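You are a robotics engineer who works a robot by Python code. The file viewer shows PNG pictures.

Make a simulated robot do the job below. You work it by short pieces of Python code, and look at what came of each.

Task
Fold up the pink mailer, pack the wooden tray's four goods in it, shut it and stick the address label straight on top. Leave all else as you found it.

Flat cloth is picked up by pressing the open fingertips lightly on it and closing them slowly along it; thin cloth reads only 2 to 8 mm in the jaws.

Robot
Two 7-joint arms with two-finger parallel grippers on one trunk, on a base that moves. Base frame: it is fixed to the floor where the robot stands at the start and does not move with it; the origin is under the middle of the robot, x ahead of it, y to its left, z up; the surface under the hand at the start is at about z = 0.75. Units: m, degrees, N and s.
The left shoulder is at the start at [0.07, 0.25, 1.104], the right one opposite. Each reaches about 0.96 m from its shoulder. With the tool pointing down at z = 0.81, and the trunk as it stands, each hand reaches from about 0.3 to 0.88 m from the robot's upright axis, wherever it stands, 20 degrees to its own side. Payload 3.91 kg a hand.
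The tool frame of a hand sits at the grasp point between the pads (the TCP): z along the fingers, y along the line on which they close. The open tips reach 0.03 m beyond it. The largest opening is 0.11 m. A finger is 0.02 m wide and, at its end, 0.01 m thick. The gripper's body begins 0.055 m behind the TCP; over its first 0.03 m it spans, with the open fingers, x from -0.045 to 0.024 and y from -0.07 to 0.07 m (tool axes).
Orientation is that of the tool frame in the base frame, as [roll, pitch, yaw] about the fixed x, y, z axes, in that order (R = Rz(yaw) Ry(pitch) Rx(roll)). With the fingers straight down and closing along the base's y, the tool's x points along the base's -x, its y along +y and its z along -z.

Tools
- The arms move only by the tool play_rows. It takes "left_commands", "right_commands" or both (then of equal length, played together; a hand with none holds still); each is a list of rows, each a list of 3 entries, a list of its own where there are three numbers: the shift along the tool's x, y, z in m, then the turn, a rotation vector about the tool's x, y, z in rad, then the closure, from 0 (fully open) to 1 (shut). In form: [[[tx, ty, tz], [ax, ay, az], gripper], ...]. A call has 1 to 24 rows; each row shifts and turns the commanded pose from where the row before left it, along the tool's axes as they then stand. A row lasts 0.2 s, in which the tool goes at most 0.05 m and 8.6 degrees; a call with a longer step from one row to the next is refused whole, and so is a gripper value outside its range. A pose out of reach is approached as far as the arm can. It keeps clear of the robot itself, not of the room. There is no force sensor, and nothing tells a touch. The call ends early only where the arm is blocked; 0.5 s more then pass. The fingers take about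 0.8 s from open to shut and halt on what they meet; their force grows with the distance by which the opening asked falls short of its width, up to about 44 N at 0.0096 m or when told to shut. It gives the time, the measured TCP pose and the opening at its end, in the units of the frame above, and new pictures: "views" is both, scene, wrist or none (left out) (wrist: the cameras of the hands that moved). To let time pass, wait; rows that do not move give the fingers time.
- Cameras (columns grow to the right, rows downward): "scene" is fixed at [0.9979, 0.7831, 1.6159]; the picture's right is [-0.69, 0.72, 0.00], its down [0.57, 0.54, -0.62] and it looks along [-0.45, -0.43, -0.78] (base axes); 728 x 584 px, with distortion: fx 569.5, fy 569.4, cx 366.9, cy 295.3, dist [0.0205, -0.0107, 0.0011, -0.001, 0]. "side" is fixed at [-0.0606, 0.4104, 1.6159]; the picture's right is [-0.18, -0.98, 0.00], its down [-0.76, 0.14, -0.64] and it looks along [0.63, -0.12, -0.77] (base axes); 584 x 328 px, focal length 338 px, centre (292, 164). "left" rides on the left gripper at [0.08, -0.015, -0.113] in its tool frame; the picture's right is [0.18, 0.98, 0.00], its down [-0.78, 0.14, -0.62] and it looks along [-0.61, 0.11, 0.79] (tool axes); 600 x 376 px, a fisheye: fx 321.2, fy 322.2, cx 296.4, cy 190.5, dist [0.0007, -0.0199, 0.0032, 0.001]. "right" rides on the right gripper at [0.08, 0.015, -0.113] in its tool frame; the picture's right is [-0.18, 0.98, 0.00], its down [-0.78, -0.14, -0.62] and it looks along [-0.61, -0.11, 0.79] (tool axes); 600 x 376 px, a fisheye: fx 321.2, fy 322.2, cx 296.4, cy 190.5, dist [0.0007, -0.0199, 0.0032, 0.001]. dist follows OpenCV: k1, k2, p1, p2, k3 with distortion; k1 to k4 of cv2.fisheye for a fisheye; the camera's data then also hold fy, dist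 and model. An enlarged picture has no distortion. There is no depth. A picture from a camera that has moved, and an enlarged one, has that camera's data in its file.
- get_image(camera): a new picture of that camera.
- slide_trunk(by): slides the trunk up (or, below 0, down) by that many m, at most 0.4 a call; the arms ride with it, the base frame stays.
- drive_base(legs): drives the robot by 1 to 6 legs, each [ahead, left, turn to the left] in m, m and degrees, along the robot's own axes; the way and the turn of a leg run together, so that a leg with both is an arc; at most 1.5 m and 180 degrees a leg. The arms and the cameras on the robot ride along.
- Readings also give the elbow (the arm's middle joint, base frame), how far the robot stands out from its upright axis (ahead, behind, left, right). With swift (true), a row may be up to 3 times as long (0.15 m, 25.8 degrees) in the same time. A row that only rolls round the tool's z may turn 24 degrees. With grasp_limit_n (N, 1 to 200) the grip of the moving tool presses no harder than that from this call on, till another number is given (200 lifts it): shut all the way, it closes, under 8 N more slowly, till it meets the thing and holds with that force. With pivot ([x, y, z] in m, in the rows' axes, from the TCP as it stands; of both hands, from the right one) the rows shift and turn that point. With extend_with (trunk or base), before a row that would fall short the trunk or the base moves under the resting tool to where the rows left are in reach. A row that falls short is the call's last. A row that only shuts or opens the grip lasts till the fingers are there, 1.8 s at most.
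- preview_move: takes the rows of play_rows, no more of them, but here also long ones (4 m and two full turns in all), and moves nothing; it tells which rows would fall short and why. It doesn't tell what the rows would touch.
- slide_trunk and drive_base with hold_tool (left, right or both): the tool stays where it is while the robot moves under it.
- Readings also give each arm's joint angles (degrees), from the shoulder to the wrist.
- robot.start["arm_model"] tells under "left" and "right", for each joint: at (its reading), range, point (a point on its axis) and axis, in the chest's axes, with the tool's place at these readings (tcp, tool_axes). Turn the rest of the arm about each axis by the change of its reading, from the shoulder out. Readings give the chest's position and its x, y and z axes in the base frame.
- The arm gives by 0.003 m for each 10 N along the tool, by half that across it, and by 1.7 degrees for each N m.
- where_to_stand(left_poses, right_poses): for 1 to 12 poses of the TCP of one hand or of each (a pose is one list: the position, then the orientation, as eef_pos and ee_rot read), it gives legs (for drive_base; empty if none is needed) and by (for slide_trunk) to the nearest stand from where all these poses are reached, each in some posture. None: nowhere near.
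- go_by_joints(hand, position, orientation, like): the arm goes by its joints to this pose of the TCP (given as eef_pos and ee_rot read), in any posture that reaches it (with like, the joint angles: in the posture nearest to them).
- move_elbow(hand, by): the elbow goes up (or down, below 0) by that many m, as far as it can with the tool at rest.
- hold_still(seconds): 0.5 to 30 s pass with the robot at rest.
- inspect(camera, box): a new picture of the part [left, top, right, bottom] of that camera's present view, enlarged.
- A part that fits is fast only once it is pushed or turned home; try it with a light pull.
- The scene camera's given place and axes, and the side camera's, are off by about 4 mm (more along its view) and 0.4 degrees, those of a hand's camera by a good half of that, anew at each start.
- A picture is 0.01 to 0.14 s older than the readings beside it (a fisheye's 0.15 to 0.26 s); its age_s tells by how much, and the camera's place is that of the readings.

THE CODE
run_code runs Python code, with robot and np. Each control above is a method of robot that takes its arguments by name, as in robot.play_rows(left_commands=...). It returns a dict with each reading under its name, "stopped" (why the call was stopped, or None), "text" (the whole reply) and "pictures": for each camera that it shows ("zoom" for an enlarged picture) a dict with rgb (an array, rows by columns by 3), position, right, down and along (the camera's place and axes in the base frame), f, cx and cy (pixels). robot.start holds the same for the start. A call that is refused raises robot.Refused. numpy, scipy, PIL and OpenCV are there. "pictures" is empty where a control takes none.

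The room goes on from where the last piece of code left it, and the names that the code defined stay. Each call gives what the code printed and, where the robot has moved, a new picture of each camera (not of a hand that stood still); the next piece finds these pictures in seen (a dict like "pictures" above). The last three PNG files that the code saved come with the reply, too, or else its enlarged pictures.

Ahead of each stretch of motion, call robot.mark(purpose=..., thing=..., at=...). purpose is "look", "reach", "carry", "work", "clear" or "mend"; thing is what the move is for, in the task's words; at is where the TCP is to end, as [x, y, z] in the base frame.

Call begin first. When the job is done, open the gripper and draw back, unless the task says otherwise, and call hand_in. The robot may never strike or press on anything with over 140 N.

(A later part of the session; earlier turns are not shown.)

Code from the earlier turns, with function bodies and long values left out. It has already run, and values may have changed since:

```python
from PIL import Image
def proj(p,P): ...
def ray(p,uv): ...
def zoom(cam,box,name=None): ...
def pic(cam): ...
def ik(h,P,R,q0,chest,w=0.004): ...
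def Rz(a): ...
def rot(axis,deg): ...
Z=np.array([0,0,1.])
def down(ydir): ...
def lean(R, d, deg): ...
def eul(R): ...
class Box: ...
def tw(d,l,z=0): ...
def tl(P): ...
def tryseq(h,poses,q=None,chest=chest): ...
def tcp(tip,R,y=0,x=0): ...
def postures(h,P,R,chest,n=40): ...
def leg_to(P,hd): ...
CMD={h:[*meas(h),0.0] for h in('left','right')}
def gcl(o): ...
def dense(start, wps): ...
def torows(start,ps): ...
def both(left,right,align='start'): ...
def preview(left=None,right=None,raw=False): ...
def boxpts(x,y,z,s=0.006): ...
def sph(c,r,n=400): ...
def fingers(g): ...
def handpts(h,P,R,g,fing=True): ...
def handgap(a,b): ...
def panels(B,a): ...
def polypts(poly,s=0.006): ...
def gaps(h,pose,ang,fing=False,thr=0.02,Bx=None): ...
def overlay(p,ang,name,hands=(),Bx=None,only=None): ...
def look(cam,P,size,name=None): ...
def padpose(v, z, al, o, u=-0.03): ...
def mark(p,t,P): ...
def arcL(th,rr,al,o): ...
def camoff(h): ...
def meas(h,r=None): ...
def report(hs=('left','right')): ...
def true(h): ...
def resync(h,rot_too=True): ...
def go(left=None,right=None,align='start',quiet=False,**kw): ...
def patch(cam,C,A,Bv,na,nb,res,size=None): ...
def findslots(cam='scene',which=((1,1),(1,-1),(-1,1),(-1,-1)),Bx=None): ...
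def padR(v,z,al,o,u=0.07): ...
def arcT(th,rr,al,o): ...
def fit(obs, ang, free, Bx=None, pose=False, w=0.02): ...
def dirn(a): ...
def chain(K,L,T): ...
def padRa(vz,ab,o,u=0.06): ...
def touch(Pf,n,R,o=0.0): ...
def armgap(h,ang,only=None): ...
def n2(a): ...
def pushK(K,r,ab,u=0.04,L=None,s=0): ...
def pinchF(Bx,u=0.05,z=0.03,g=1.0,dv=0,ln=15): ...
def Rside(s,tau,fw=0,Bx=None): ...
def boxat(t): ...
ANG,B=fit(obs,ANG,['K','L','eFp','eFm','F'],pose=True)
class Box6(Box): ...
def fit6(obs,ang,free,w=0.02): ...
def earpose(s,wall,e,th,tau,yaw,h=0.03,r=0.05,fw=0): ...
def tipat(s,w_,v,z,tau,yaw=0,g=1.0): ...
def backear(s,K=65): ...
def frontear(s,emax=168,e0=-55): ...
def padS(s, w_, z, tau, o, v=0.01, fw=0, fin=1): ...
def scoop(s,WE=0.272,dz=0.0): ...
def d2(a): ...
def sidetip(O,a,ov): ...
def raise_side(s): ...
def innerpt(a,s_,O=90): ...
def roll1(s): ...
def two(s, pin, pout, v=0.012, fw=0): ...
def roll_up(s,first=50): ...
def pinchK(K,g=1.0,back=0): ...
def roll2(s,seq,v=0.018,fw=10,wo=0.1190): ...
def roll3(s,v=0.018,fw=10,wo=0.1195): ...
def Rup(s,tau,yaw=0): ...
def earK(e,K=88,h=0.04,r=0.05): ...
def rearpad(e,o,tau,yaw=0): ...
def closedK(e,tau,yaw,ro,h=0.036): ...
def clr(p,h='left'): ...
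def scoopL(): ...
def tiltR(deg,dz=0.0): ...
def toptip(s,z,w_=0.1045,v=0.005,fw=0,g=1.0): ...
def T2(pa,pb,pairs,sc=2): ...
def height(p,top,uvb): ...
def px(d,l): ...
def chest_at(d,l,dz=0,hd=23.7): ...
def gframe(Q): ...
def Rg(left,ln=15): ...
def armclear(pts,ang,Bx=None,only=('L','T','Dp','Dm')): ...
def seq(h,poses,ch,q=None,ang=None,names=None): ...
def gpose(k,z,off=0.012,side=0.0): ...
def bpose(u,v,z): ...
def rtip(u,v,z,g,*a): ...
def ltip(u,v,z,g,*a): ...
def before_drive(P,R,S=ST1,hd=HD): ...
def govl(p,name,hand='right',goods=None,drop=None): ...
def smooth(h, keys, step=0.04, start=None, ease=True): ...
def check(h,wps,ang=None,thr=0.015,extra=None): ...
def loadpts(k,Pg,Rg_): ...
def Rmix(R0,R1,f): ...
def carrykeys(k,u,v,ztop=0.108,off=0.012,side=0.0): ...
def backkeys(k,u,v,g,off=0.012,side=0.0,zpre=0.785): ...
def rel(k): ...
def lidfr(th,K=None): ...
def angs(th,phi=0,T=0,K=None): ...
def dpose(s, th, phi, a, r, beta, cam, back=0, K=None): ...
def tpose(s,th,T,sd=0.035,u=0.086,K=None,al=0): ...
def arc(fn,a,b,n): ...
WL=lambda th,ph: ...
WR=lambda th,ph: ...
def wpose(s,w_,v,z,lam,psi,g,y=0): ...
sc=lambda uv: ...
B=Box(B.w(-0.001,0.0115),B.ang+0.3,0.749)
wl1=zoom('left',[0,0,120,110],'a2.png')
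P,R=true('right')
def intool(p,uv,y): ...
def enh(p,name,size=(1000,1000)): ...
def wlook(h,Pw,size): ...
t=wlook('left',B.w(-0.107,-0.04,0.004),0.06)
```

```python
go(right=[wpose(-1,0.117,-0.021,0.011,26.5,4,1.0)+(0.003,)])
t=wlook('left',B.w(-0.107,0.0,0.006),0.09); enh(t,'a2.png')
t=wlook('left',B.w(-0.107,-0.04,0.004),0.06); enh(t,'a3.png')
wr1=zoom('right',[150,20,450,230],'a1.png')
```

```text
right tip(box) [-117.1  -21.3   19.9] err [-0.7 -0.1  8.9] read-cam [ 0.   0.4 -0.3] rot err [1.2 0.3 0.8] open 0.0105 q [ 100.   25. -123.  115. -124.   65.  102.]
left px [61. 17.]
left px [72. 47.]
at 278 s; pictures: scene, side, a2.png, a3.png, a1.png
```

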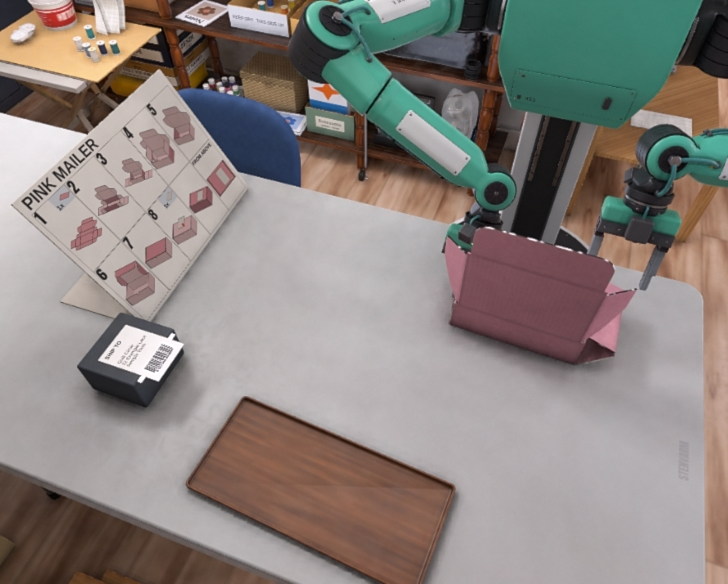

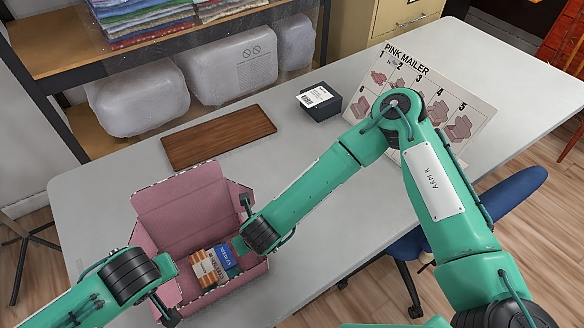

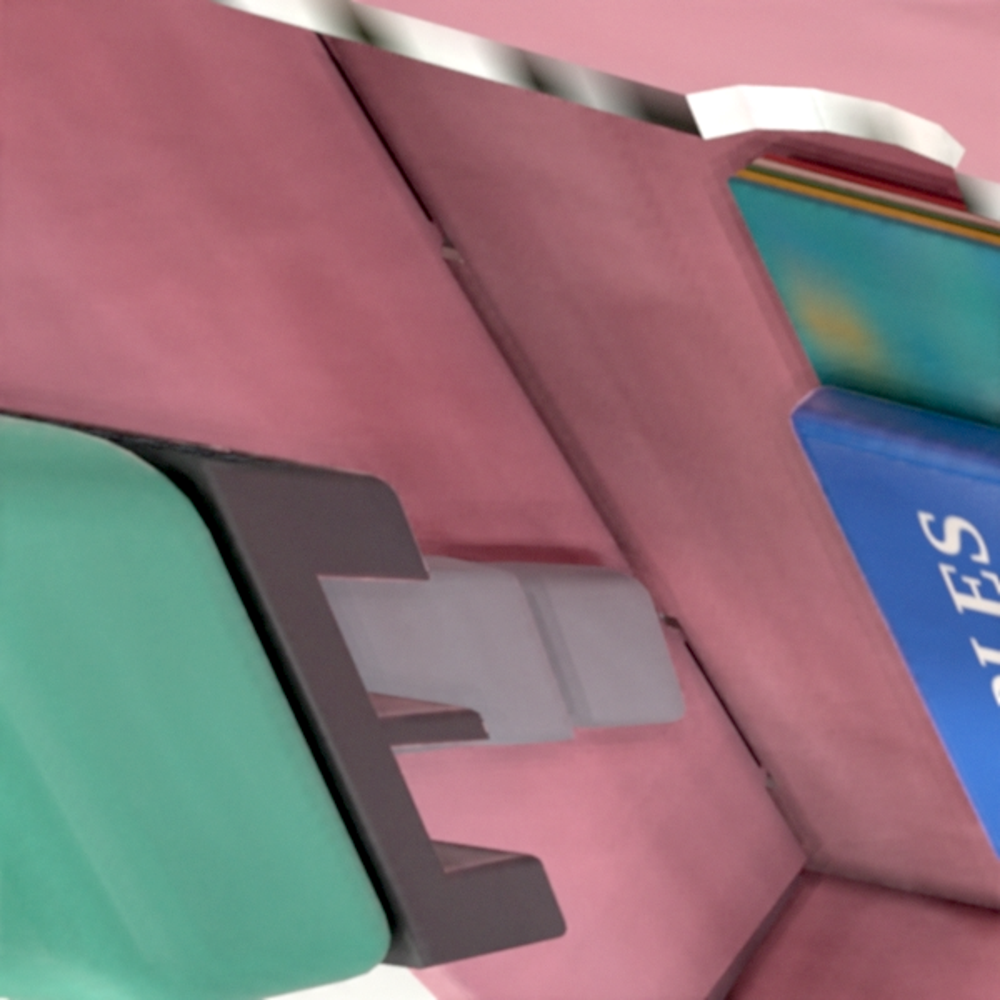

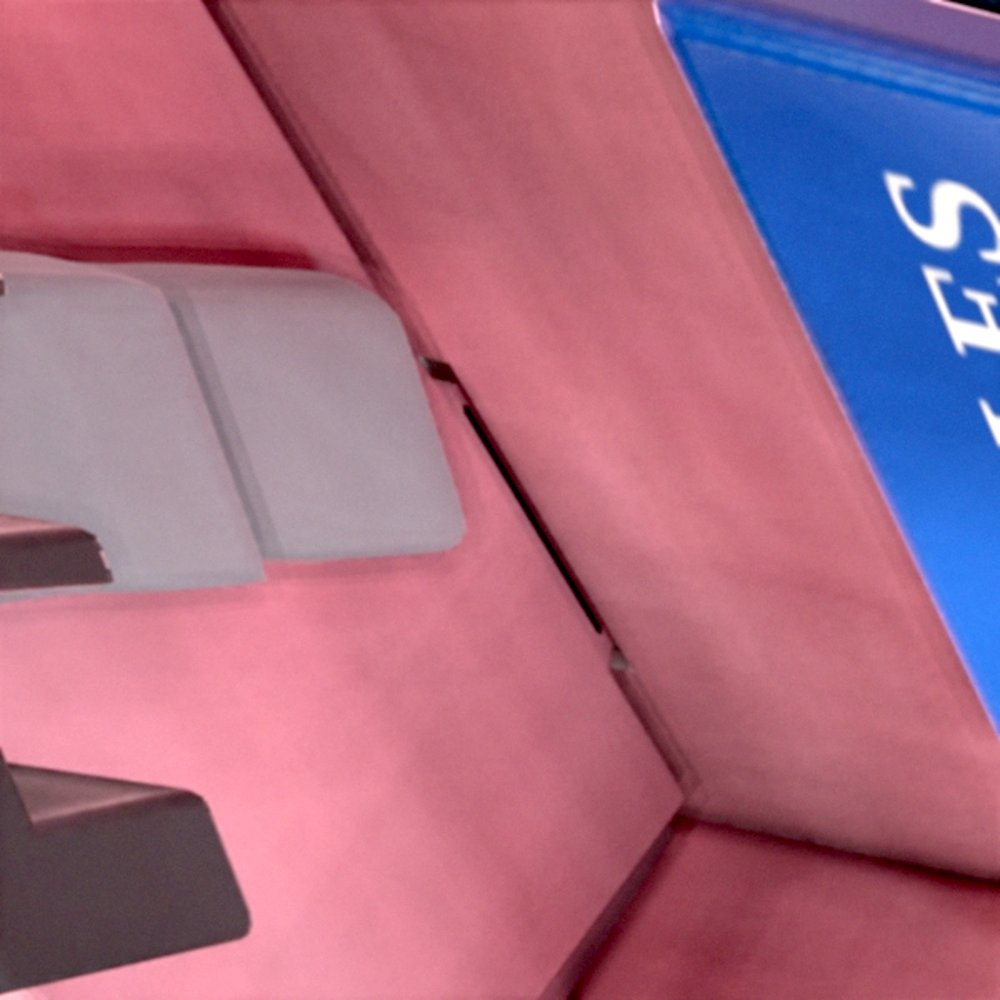

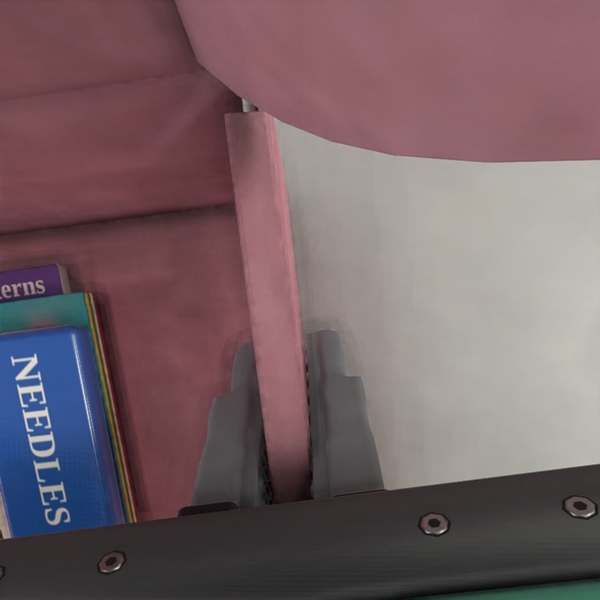

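```python
tb=[56,32,88,64]
t0=zoom('left',tb); 
go(right=[wpose(-1,0.117,-0.0205,0.007,25,4,1.0)+(0.003,)])
t1=zoom('left',tb)
def enha(p):
    im=p['rgb'].astype(float); lo,hi=np.percentile(im,0.3),np.percentile(im,90); return (np.clip((im-lo)/(hi-lo),0,1)**0.7*255).astype(np.uint8)
Image.fromarray(np.hstack([enha(t0),enha(t1)])).resize((1600,800),Image.BICUBIC).save('a1.png')
```

```text
right tip(box) [-116.9  -19.6   17.3] err [-0.6  1.  10.3] read-cam [-0.4  0.  -0.1] rot err [1.2 0.2 0.7] open 0.0107 q [ 100.   25. -123.  114. -122.   65.  100.]
at 279 s; pictures: scene, side, a1.png
```

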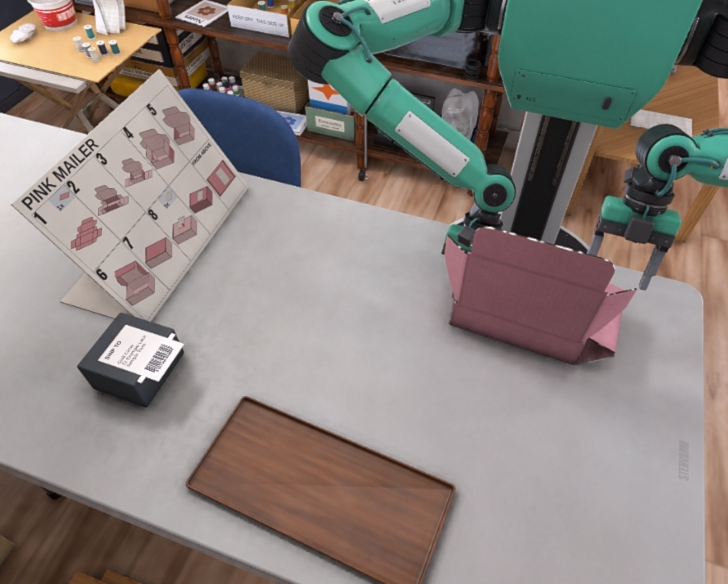

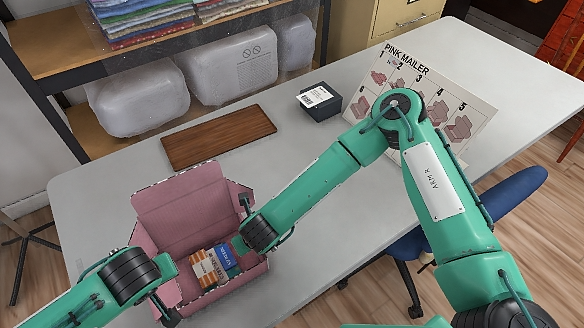

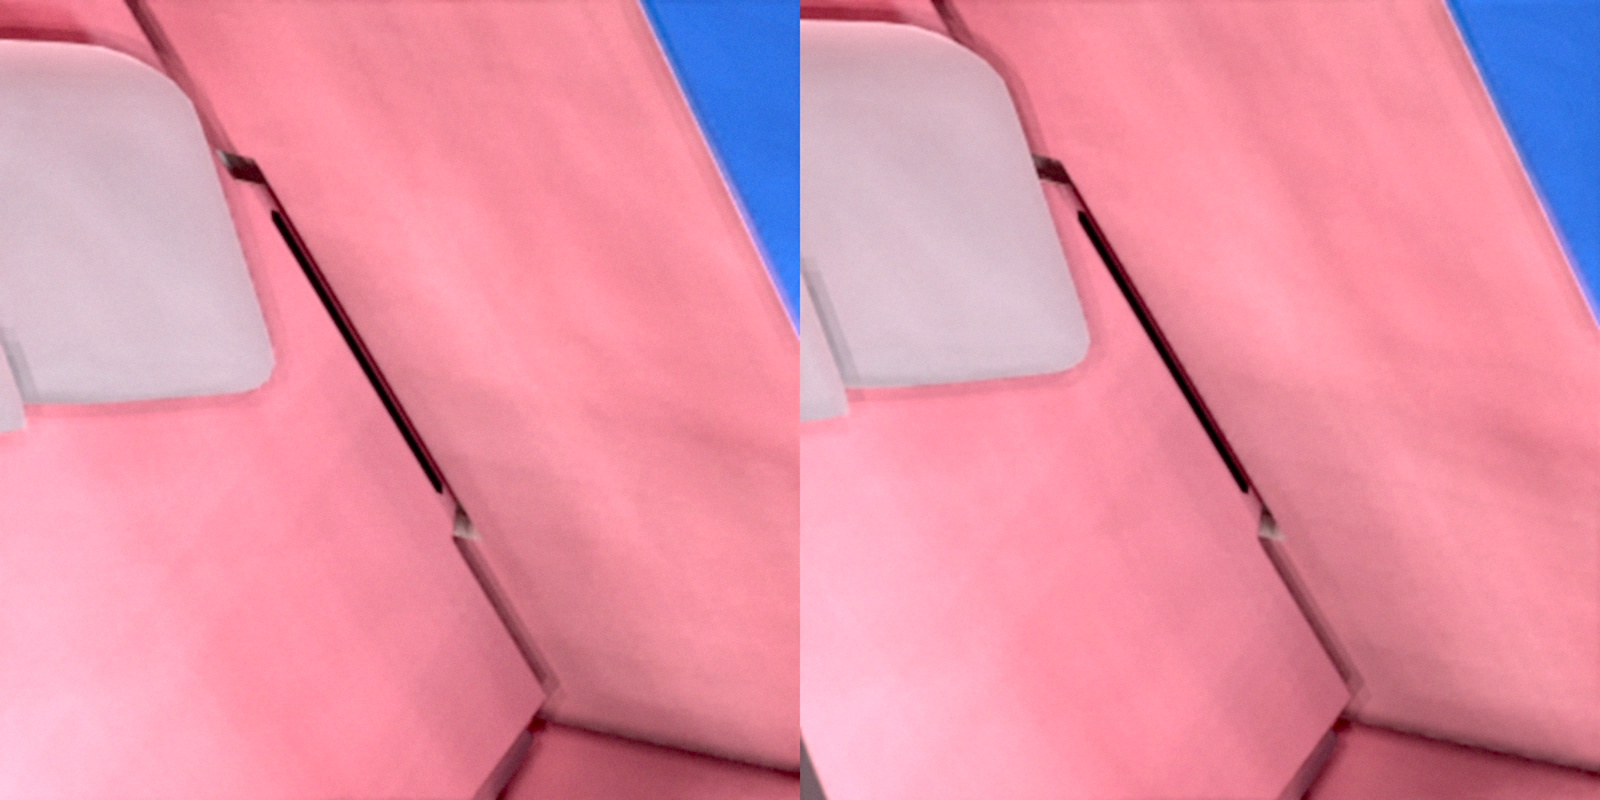

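```python
p0=B.w(-0.11,-0.04,0.003); s_=800/600
q=lambda X: proj(t1,X)[0]*s_
dv=q(p0+0.015*B.V)-q(p0-0.015*B.V); n=np.array([dv[1],-dv[0]])/np.linalg.norm(dv); n*=np.sign(n[0])
print('slot length px',np.linalg.norm(dv),'ku',(q(p0+0.001*B.U)-q(p0))@n,'kz(down)',(q(p0-0.001*Z)-q(p0))@n, B.l(t1['position']))
# the loose left tab, seen from above, for its own dimensions
t=wlook('left',B.w(0.088,0.04,0.082),0.045); Image.fromarray(t['rgb']).resize((1000,1000),Image.BICUBIC).save('a2.png'); tt=t
t1b=zoom('left',[60,36,76,52]); Image.fromarray(enha(t1b)).resize((1000,1000),Image.BICUBIC).save('a1.png')
t1c=zoom('left',[68,46,84,62]); Image.fromarray(enha(t1c)).resize((1000,1000),Image.BICUBIC).save('a3.png')
```

```text
slot length px 432.6987547367818 ku 9.659734684087256 kz(down) 9.149051294079207 [0.1138 0.1368 0.2389]
left px [242.  25.]
at 279 s; pictures: a2.png, a1.png, a3.png
```

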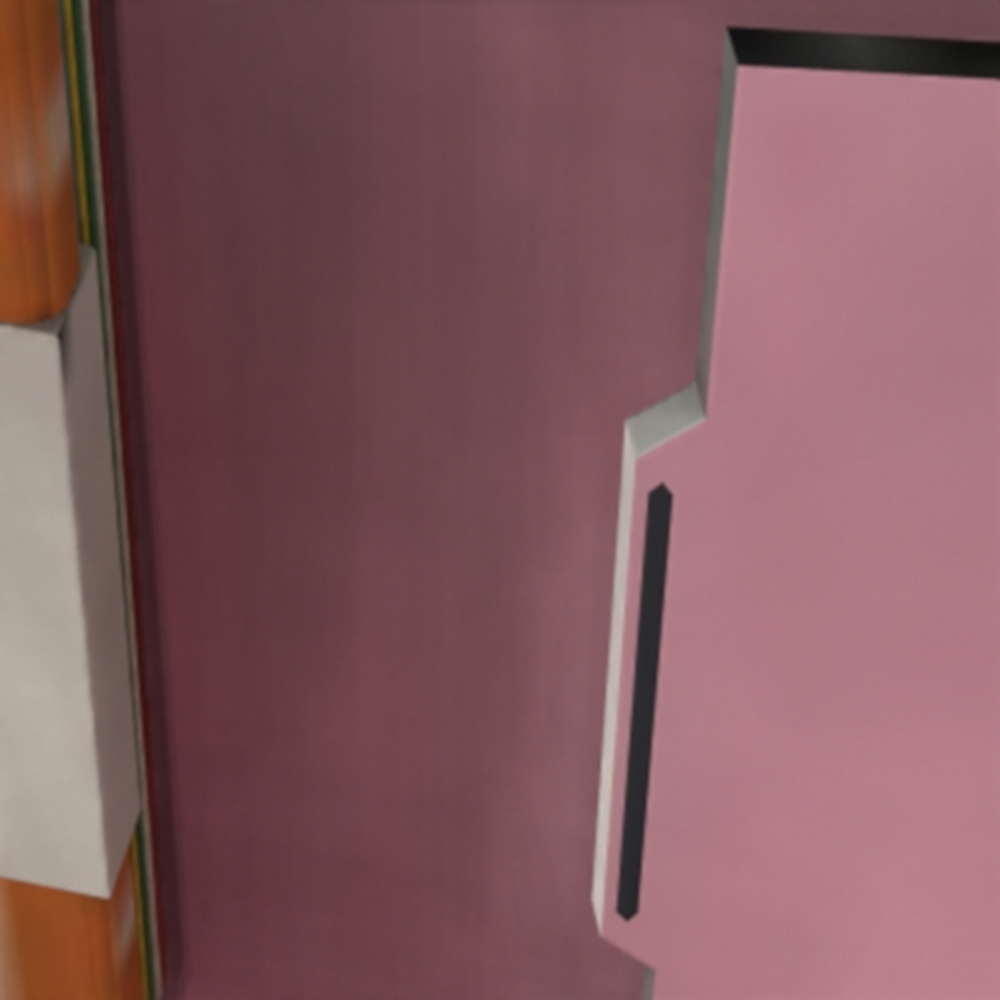

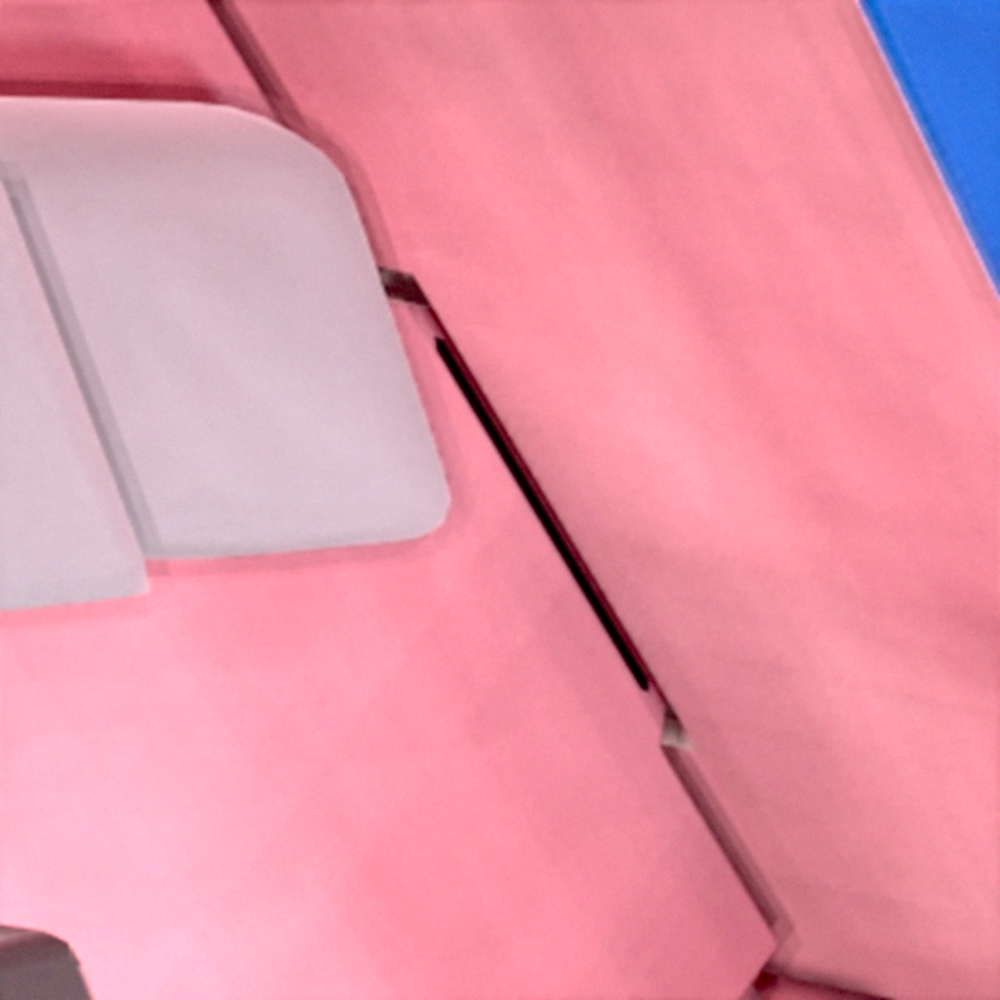

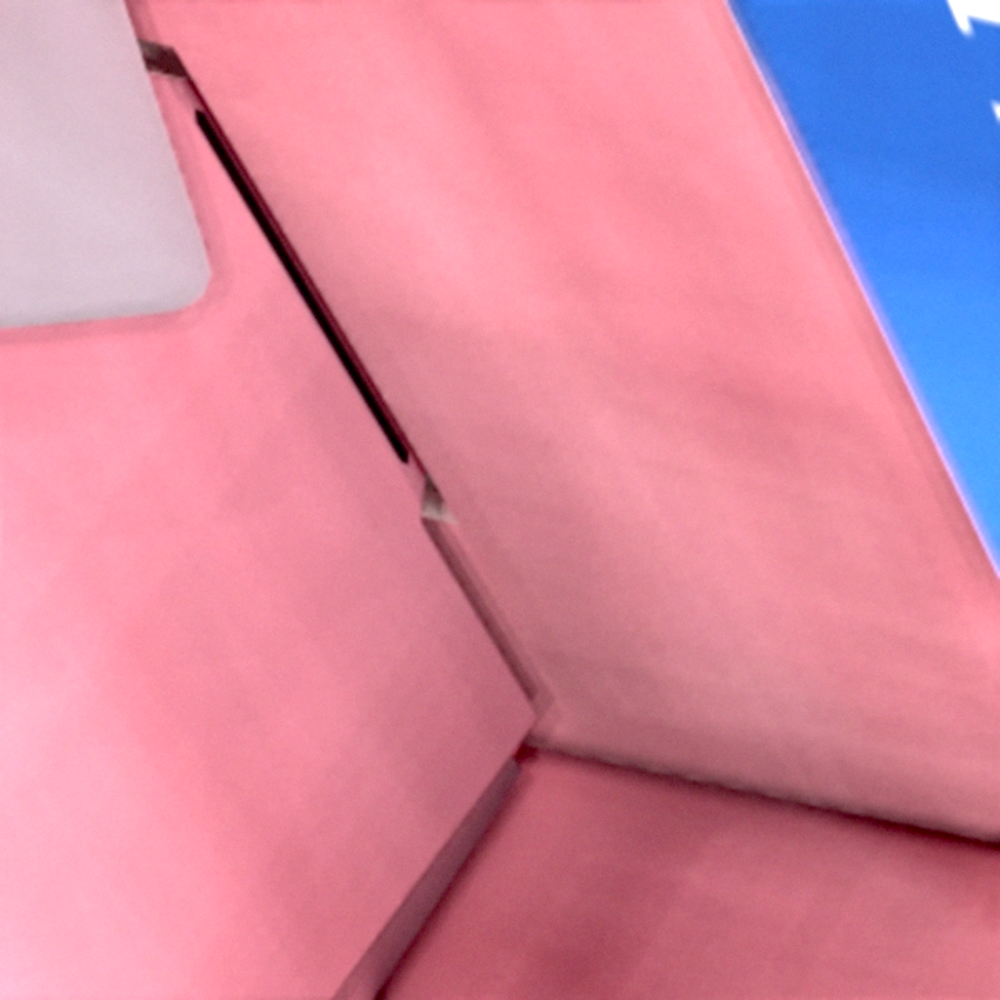

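```python
go(right=[wpose(-1,0.117,-0.0205,0.0175,25,4,1.0)+(0.006,),(None,None,gcl(0.024))])
t2=zoom('left',tb)
Image.fromarray(np.hstack([enha(t1),enha(t2)])).resize((1600,800),Image.BICUBIC).save('a1.png')
```

```text
right tip(box) [-118.1  -21.1   17.5] err [-1.3 -0.7  0.1] read-cam [ 0.3  0.  -0.2] rot err [ 0.3 -0.3  0.1] open 0.0244 q [ 100.   25. -123.  114. -121.   65.   99.]
at 280 s; pictures: scene, right, side, a1.png
```

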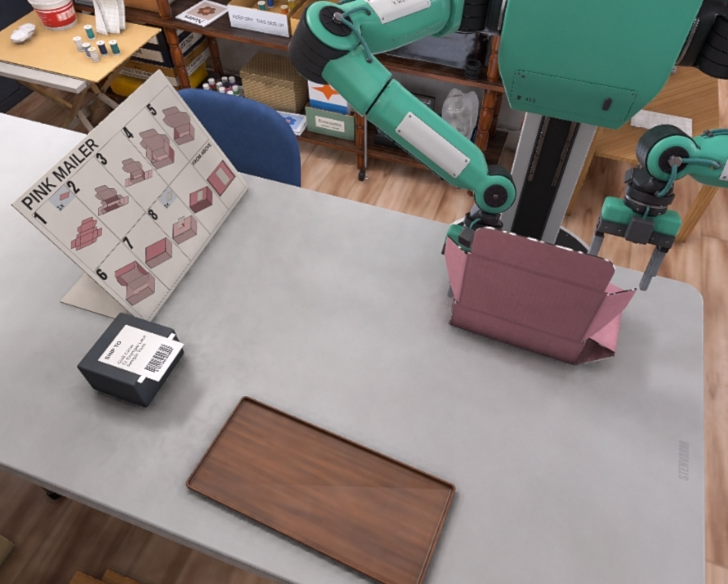

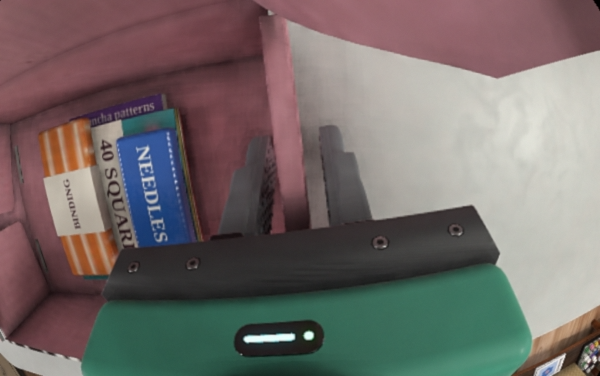

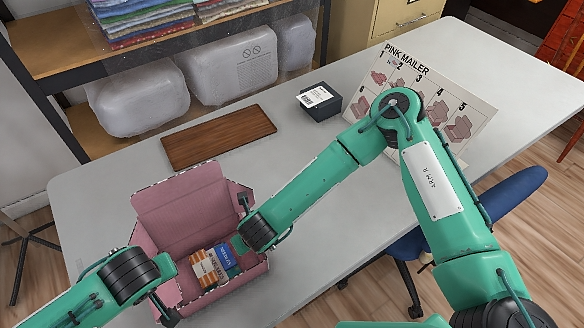

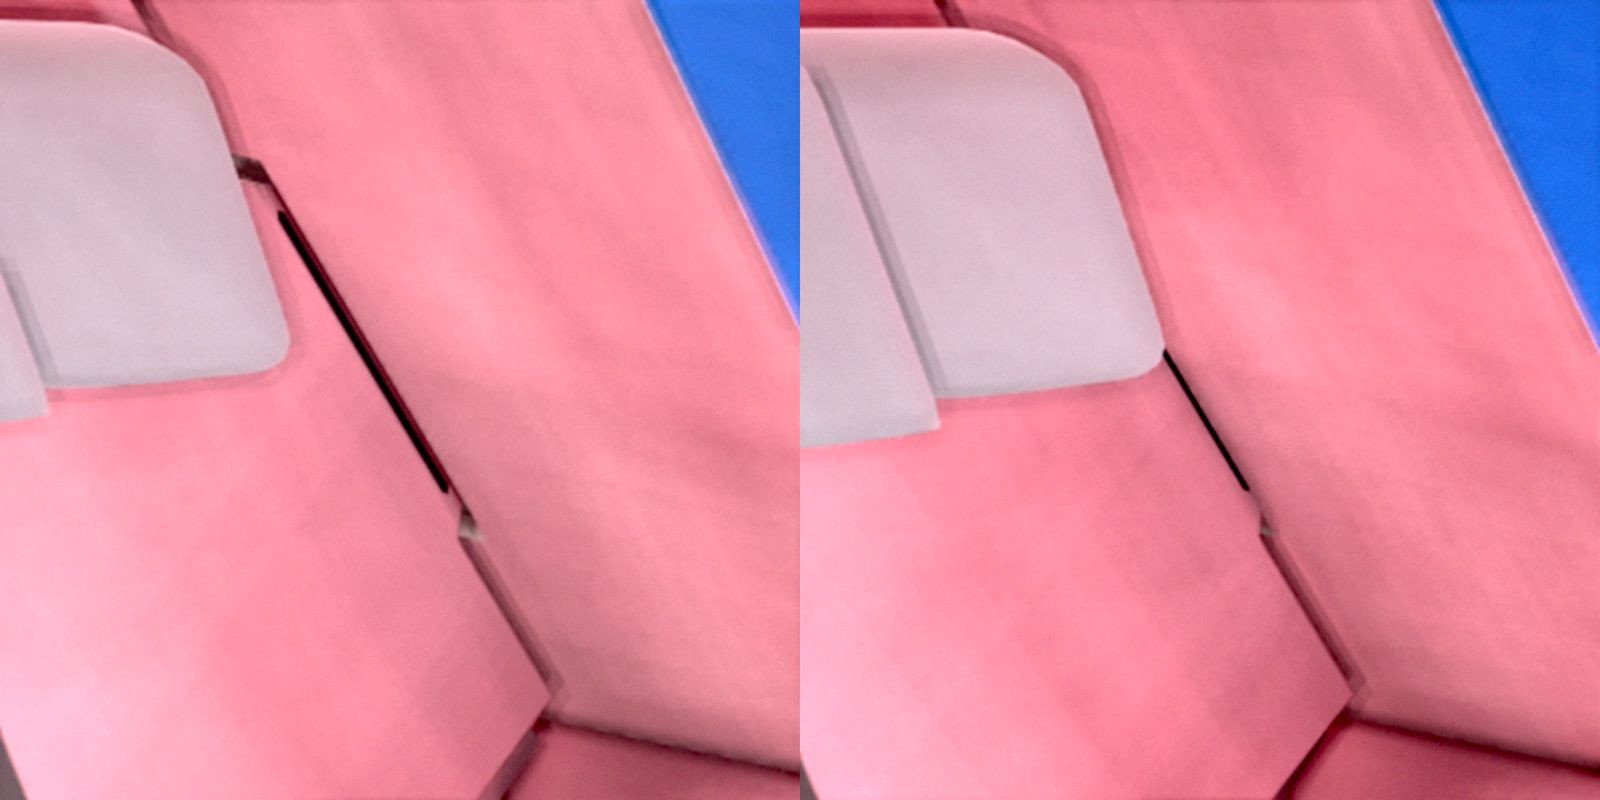

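```python
pa=wpose(-1,0.1235,-0.022,0.027,28,15,gcl(0.038)); pb=wpose(-1,0.1235,-0.022,0.019,28,15,gcl(0.034)); pc=wpose(-1,0.1235,-0.022,0.0115,28,15,1.0)
print(gaps('right',pa,ANG,thr=0.02),handgap(CMD['left'],pa))
go(right=[pa+(0.02,5),pb+(0.004,)],quiet=True); report(['right'])
go(right=[(None,None,1.0)],grasp_limit_n=7)
t0=zoom('left',tb)
go(right=[pc+(0.004,)])
t1=zoom('left',tb)
Image.fromarray(np.hstack([enha(t0),enha(t1)])).resize((1600,800),Image.BICUBIC).save('a1.png')
t=wlook('left',B.w(-0.107,0.0,0.02),0.16); enh(t,'a2.png')
```

```text
{'F': 15, 'eFm': 9, 'Om': 6, 'Im': 4} 0.07045693316844352
right tip(box) [-123.8  -21.6   21.4] err [-0.4 -0.   2.6] read-cam [-0.4 -0.7 -0.3] rot err [ 0.2 -0.8 -0.3] open 0.0335 q [ 102.   19. -126.  113. -120.   74.   99.]
right tip(box) [-122.4  -21.7   21.8] err [ 0.8 -0.1  3. ] read-cam [ 0.4 -0.3 -0.6] rot err [ 0.6 -0.7  0.1] open 0.0233 q [ 102.   19. -125.  113. -120.   74.  100.]
right tip(box) [-122.1  -21.9   21. ] err [ 1.1 -0.2  9.8] read-cam [-0.2  0.8  0.4] rot err [ 0.8 -0.7  0.1] open 0.0233 q [ 101.   19. -125.  112. -120.   74.   99.]
left px [54. 26.]
at 283 s; pictures: scene, right, side, a1.png, a2.png
```

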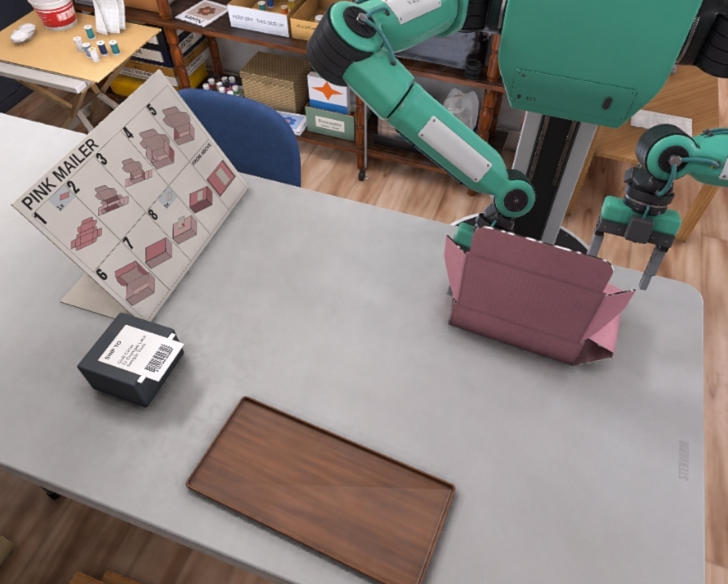

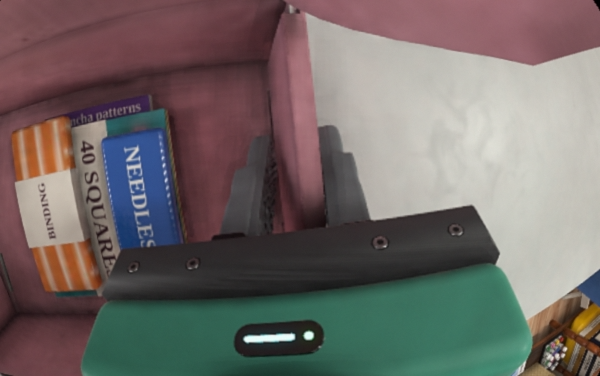

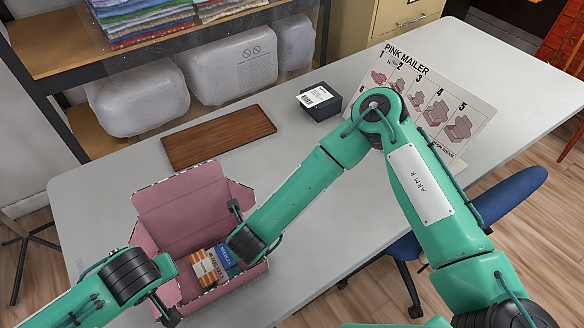

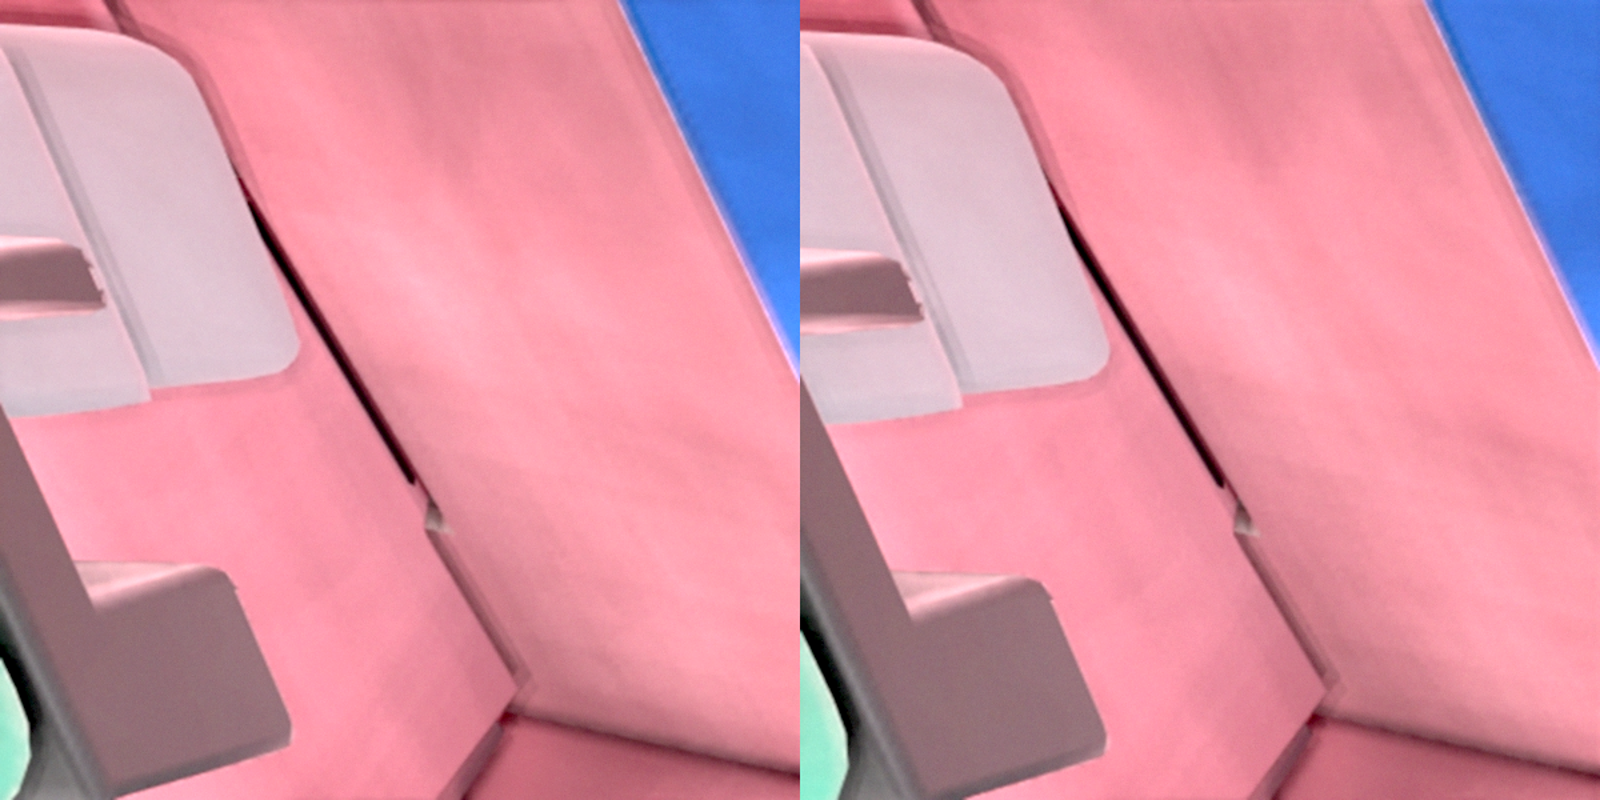

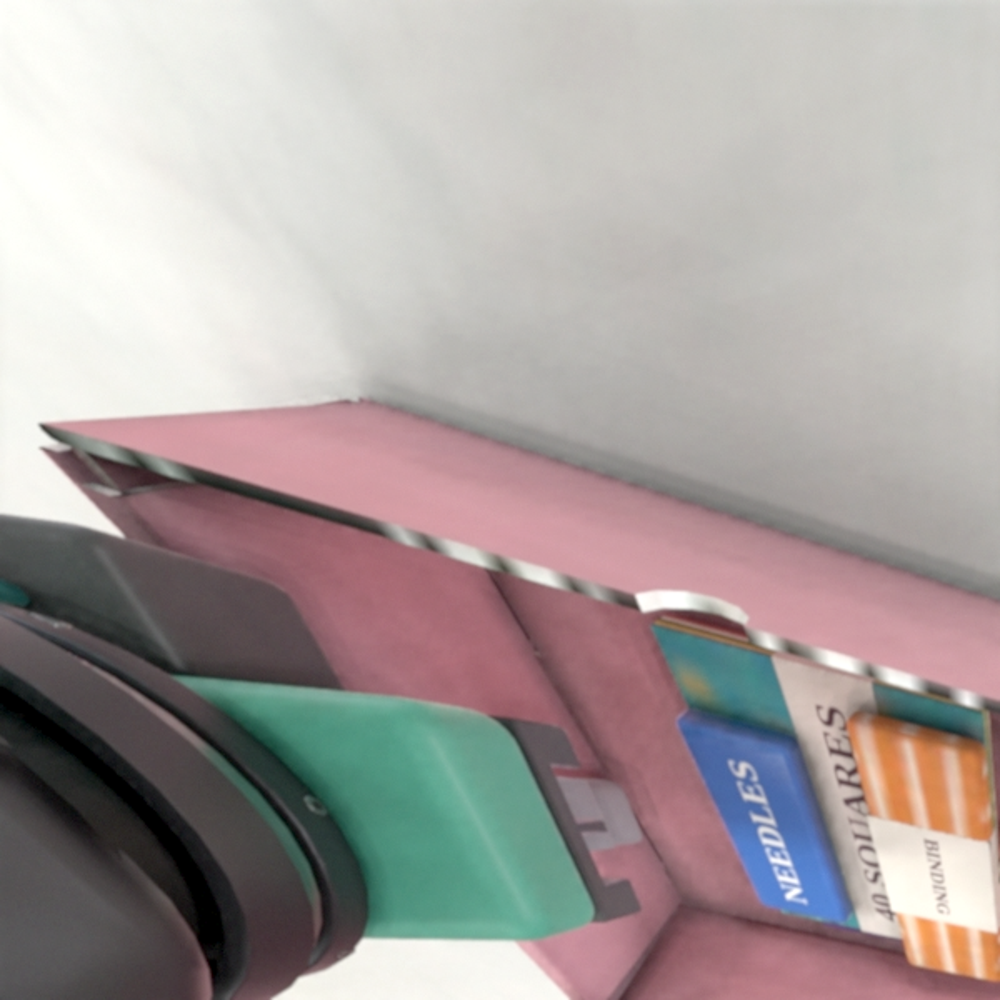

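```python
go(right=[wpose(-1,0.1235,-0.022,0.017,28,15,1.0)+(0.006,)])
c3=look('scene',B.w(0.02,-0.07,0.09),0.32,'a1.png')
wl1=zoom('left',[60,0,420,220],'a2.png')
r1=look('side',B.w(0.0,0.02,0.05),0.24); Image.fromarray(r1['rgb']).resize((1168,656),Image.BICUBIC).save('a3.png')
```

```text
right tip(box) [-122.6  -21.    21.1] err [0.5 0.5 4.4] read-cam [0.2 0.1 0.2] rot err [ 0.7 -1.   0.1] open 0.0233 q [ 101.   19. -125.  113. -120.   74.   99.]
at 284 s; pictures: scene, side, a1.png, a2.png, a3.png
```

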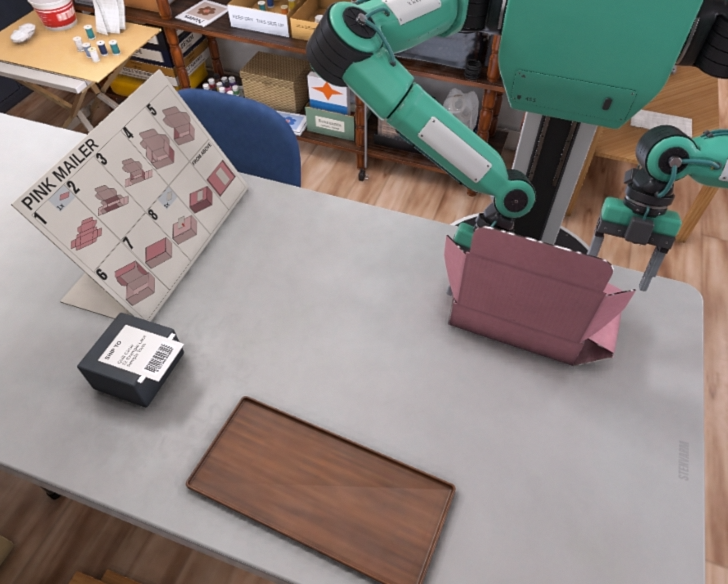

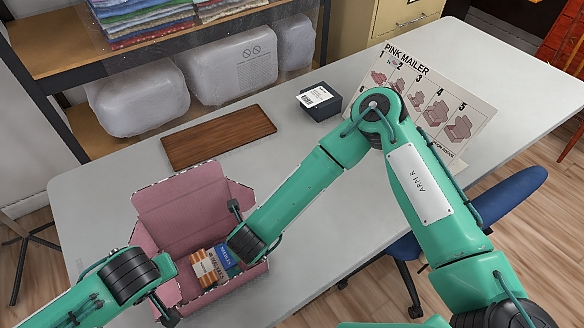

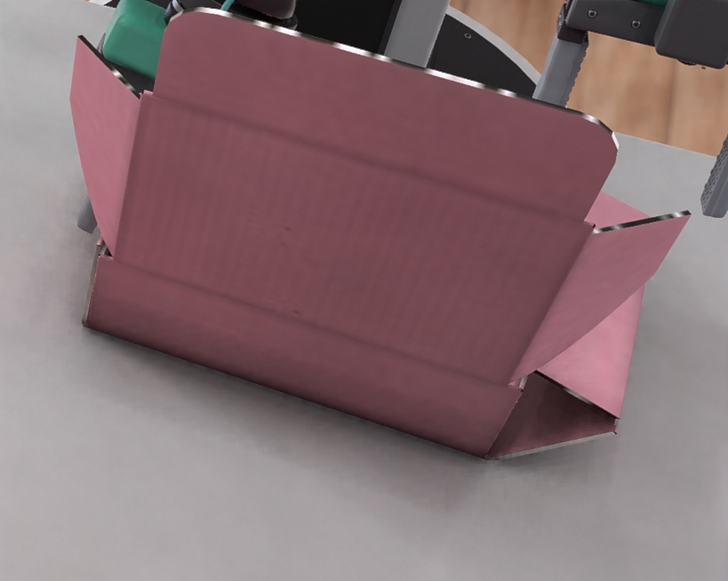

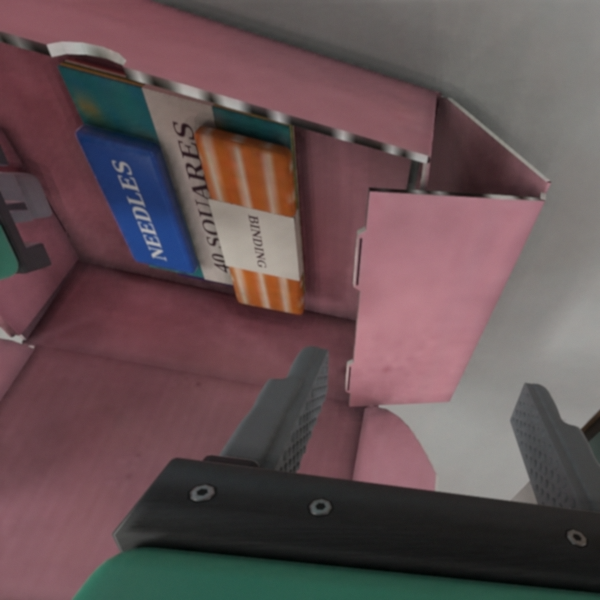

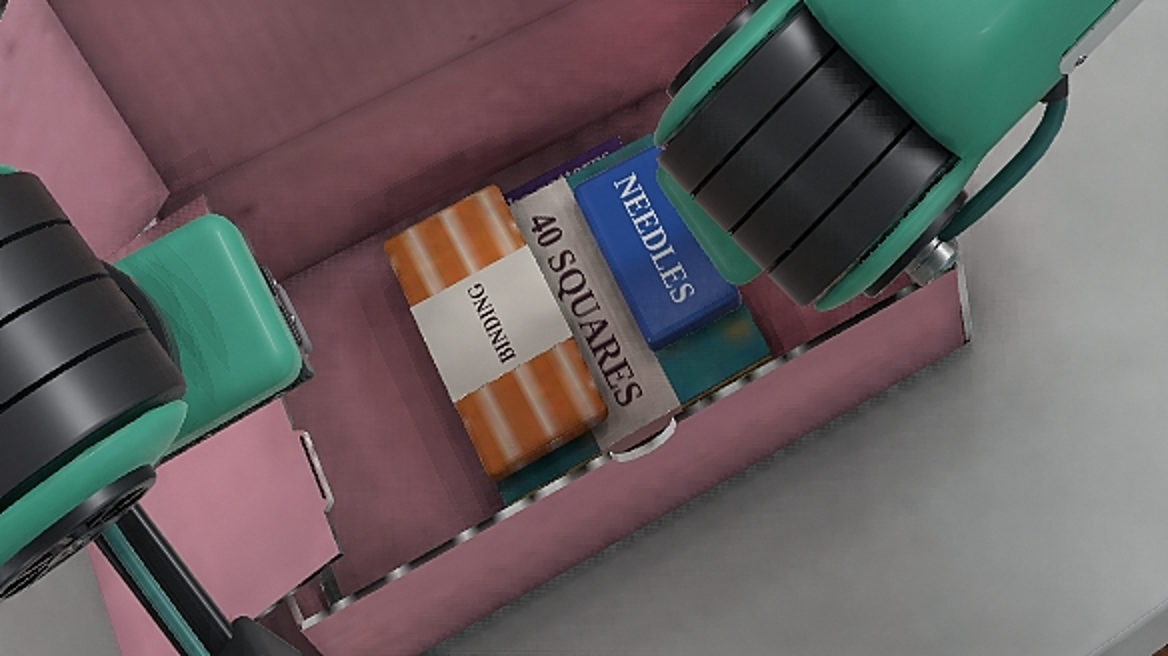

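```python
h2=lambda uv:(np.array(uv)+0.5)/2-0.5
obs=[(c3,'K',0,(90,326)),(c3,'K',1,(487,457)),(c3,'K',3,(101,257)),(c3,'K',2,(523,390)),(c3,'L',3,(142,93)),(c3,'L',2,(594,225)),(c3,'Dm',5,(79,37)),(c3,'Dp',5,(690,213)),(c3,'T',(4,5),(400,62)),(c3,'Op',1,(616,432)),
     (r1,'F',2,h2((305,625))),(r1,'F',3,h2((957,265))),(r1,'F',0,h2((963,341))),(r1,'Ip',2,h2((341,553))),
     (wl1,'F',2,(428,160)),(wl1,'F',1,(438,97)),(wl1,'Op',2,(549,183)),(wl1,'Ip',2,(370,190)),(wl1,'Ip',3,(545,198)),(wl1,'Ip',1,(350,405)),(wl1,'Ip',0,(450,401))]
A2,B2=fit(obs,ANG,['K','L','T','Dm','Dp','Op','Sp','Ip','F'],pose=True,w=0.05)
overlay(wl1,A2,'a1.png',Bx=B2,only=('base','F','K','Op','Ip'),hands=('left',)); overlay(c3,A2,'a2.png',Bx=B2,only=('K','L','T','Dp','Dm','Op'),hands=('left',))
print([ (B2.l(p)*1000).round(1) for p in panels(B2,A2)['Ip']])
```

```text
{'K': np.float64(82.4), 'L': np.float64(2.8), 'T': np.float64(1.3), 'Dm': np.float64(46.1), 'Dp': np.float64(46.8), 'Op': np.float64(48.3), 'Sp': np.float64(55.8), 'Ip': np.float64(59.1), 'F': np.float64(86.2)} pose [-1.5851 -5.3845 -2.938 ] rms px 1.5
[array([165. , -71.5,  64.8]), array([ 94.7, -68.5,  86.1]), array([94.7, 68.5, 86.1]), array([165. ,  71.5,  64.8])]
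at 284 s; pictures: a1.png, a2.png
```

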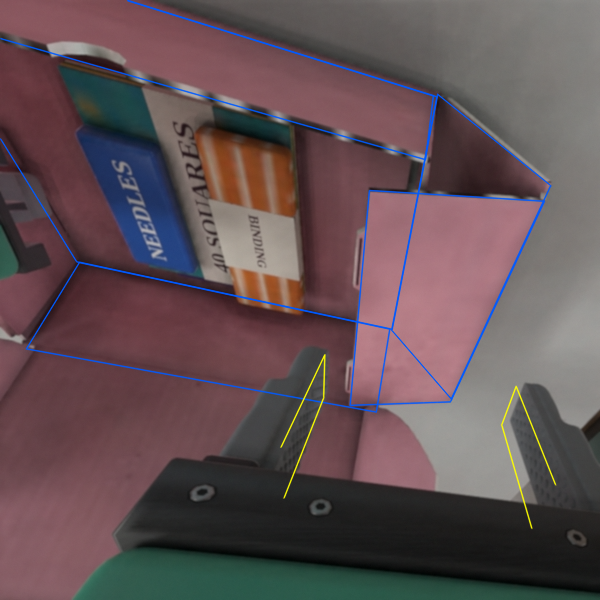

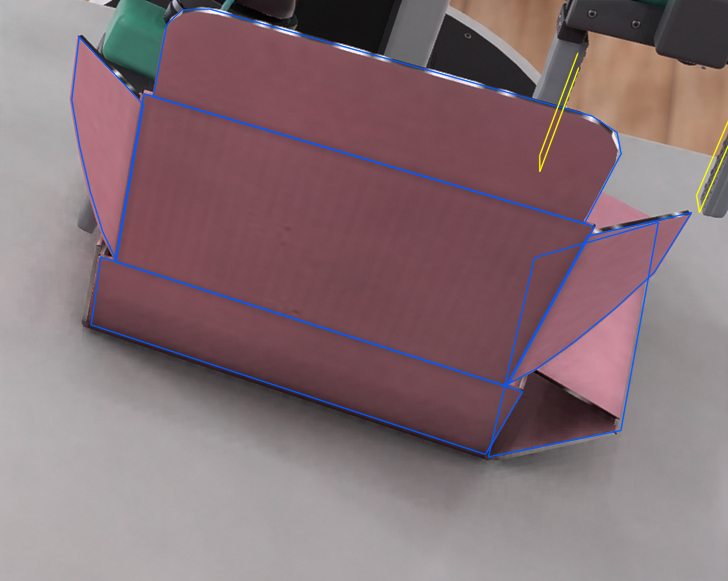

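```python
B=B2; ANG.update({k:float(v) for k,v in A2.items()})
t=wlook('left',B.w(0.109,0.045,0.002),0.04); enh(t,'a1.png')
t=look('side',B.w(0.109,0.04,0.002),0.04); enh(t,'a2.png',(1168,656))
Image.open('m_left.png').resize((800,800)).save('a3.png')
```

```text
left px [290. -16.]
at 284 s; pictures: a1.png, a2.png, a3.png
```

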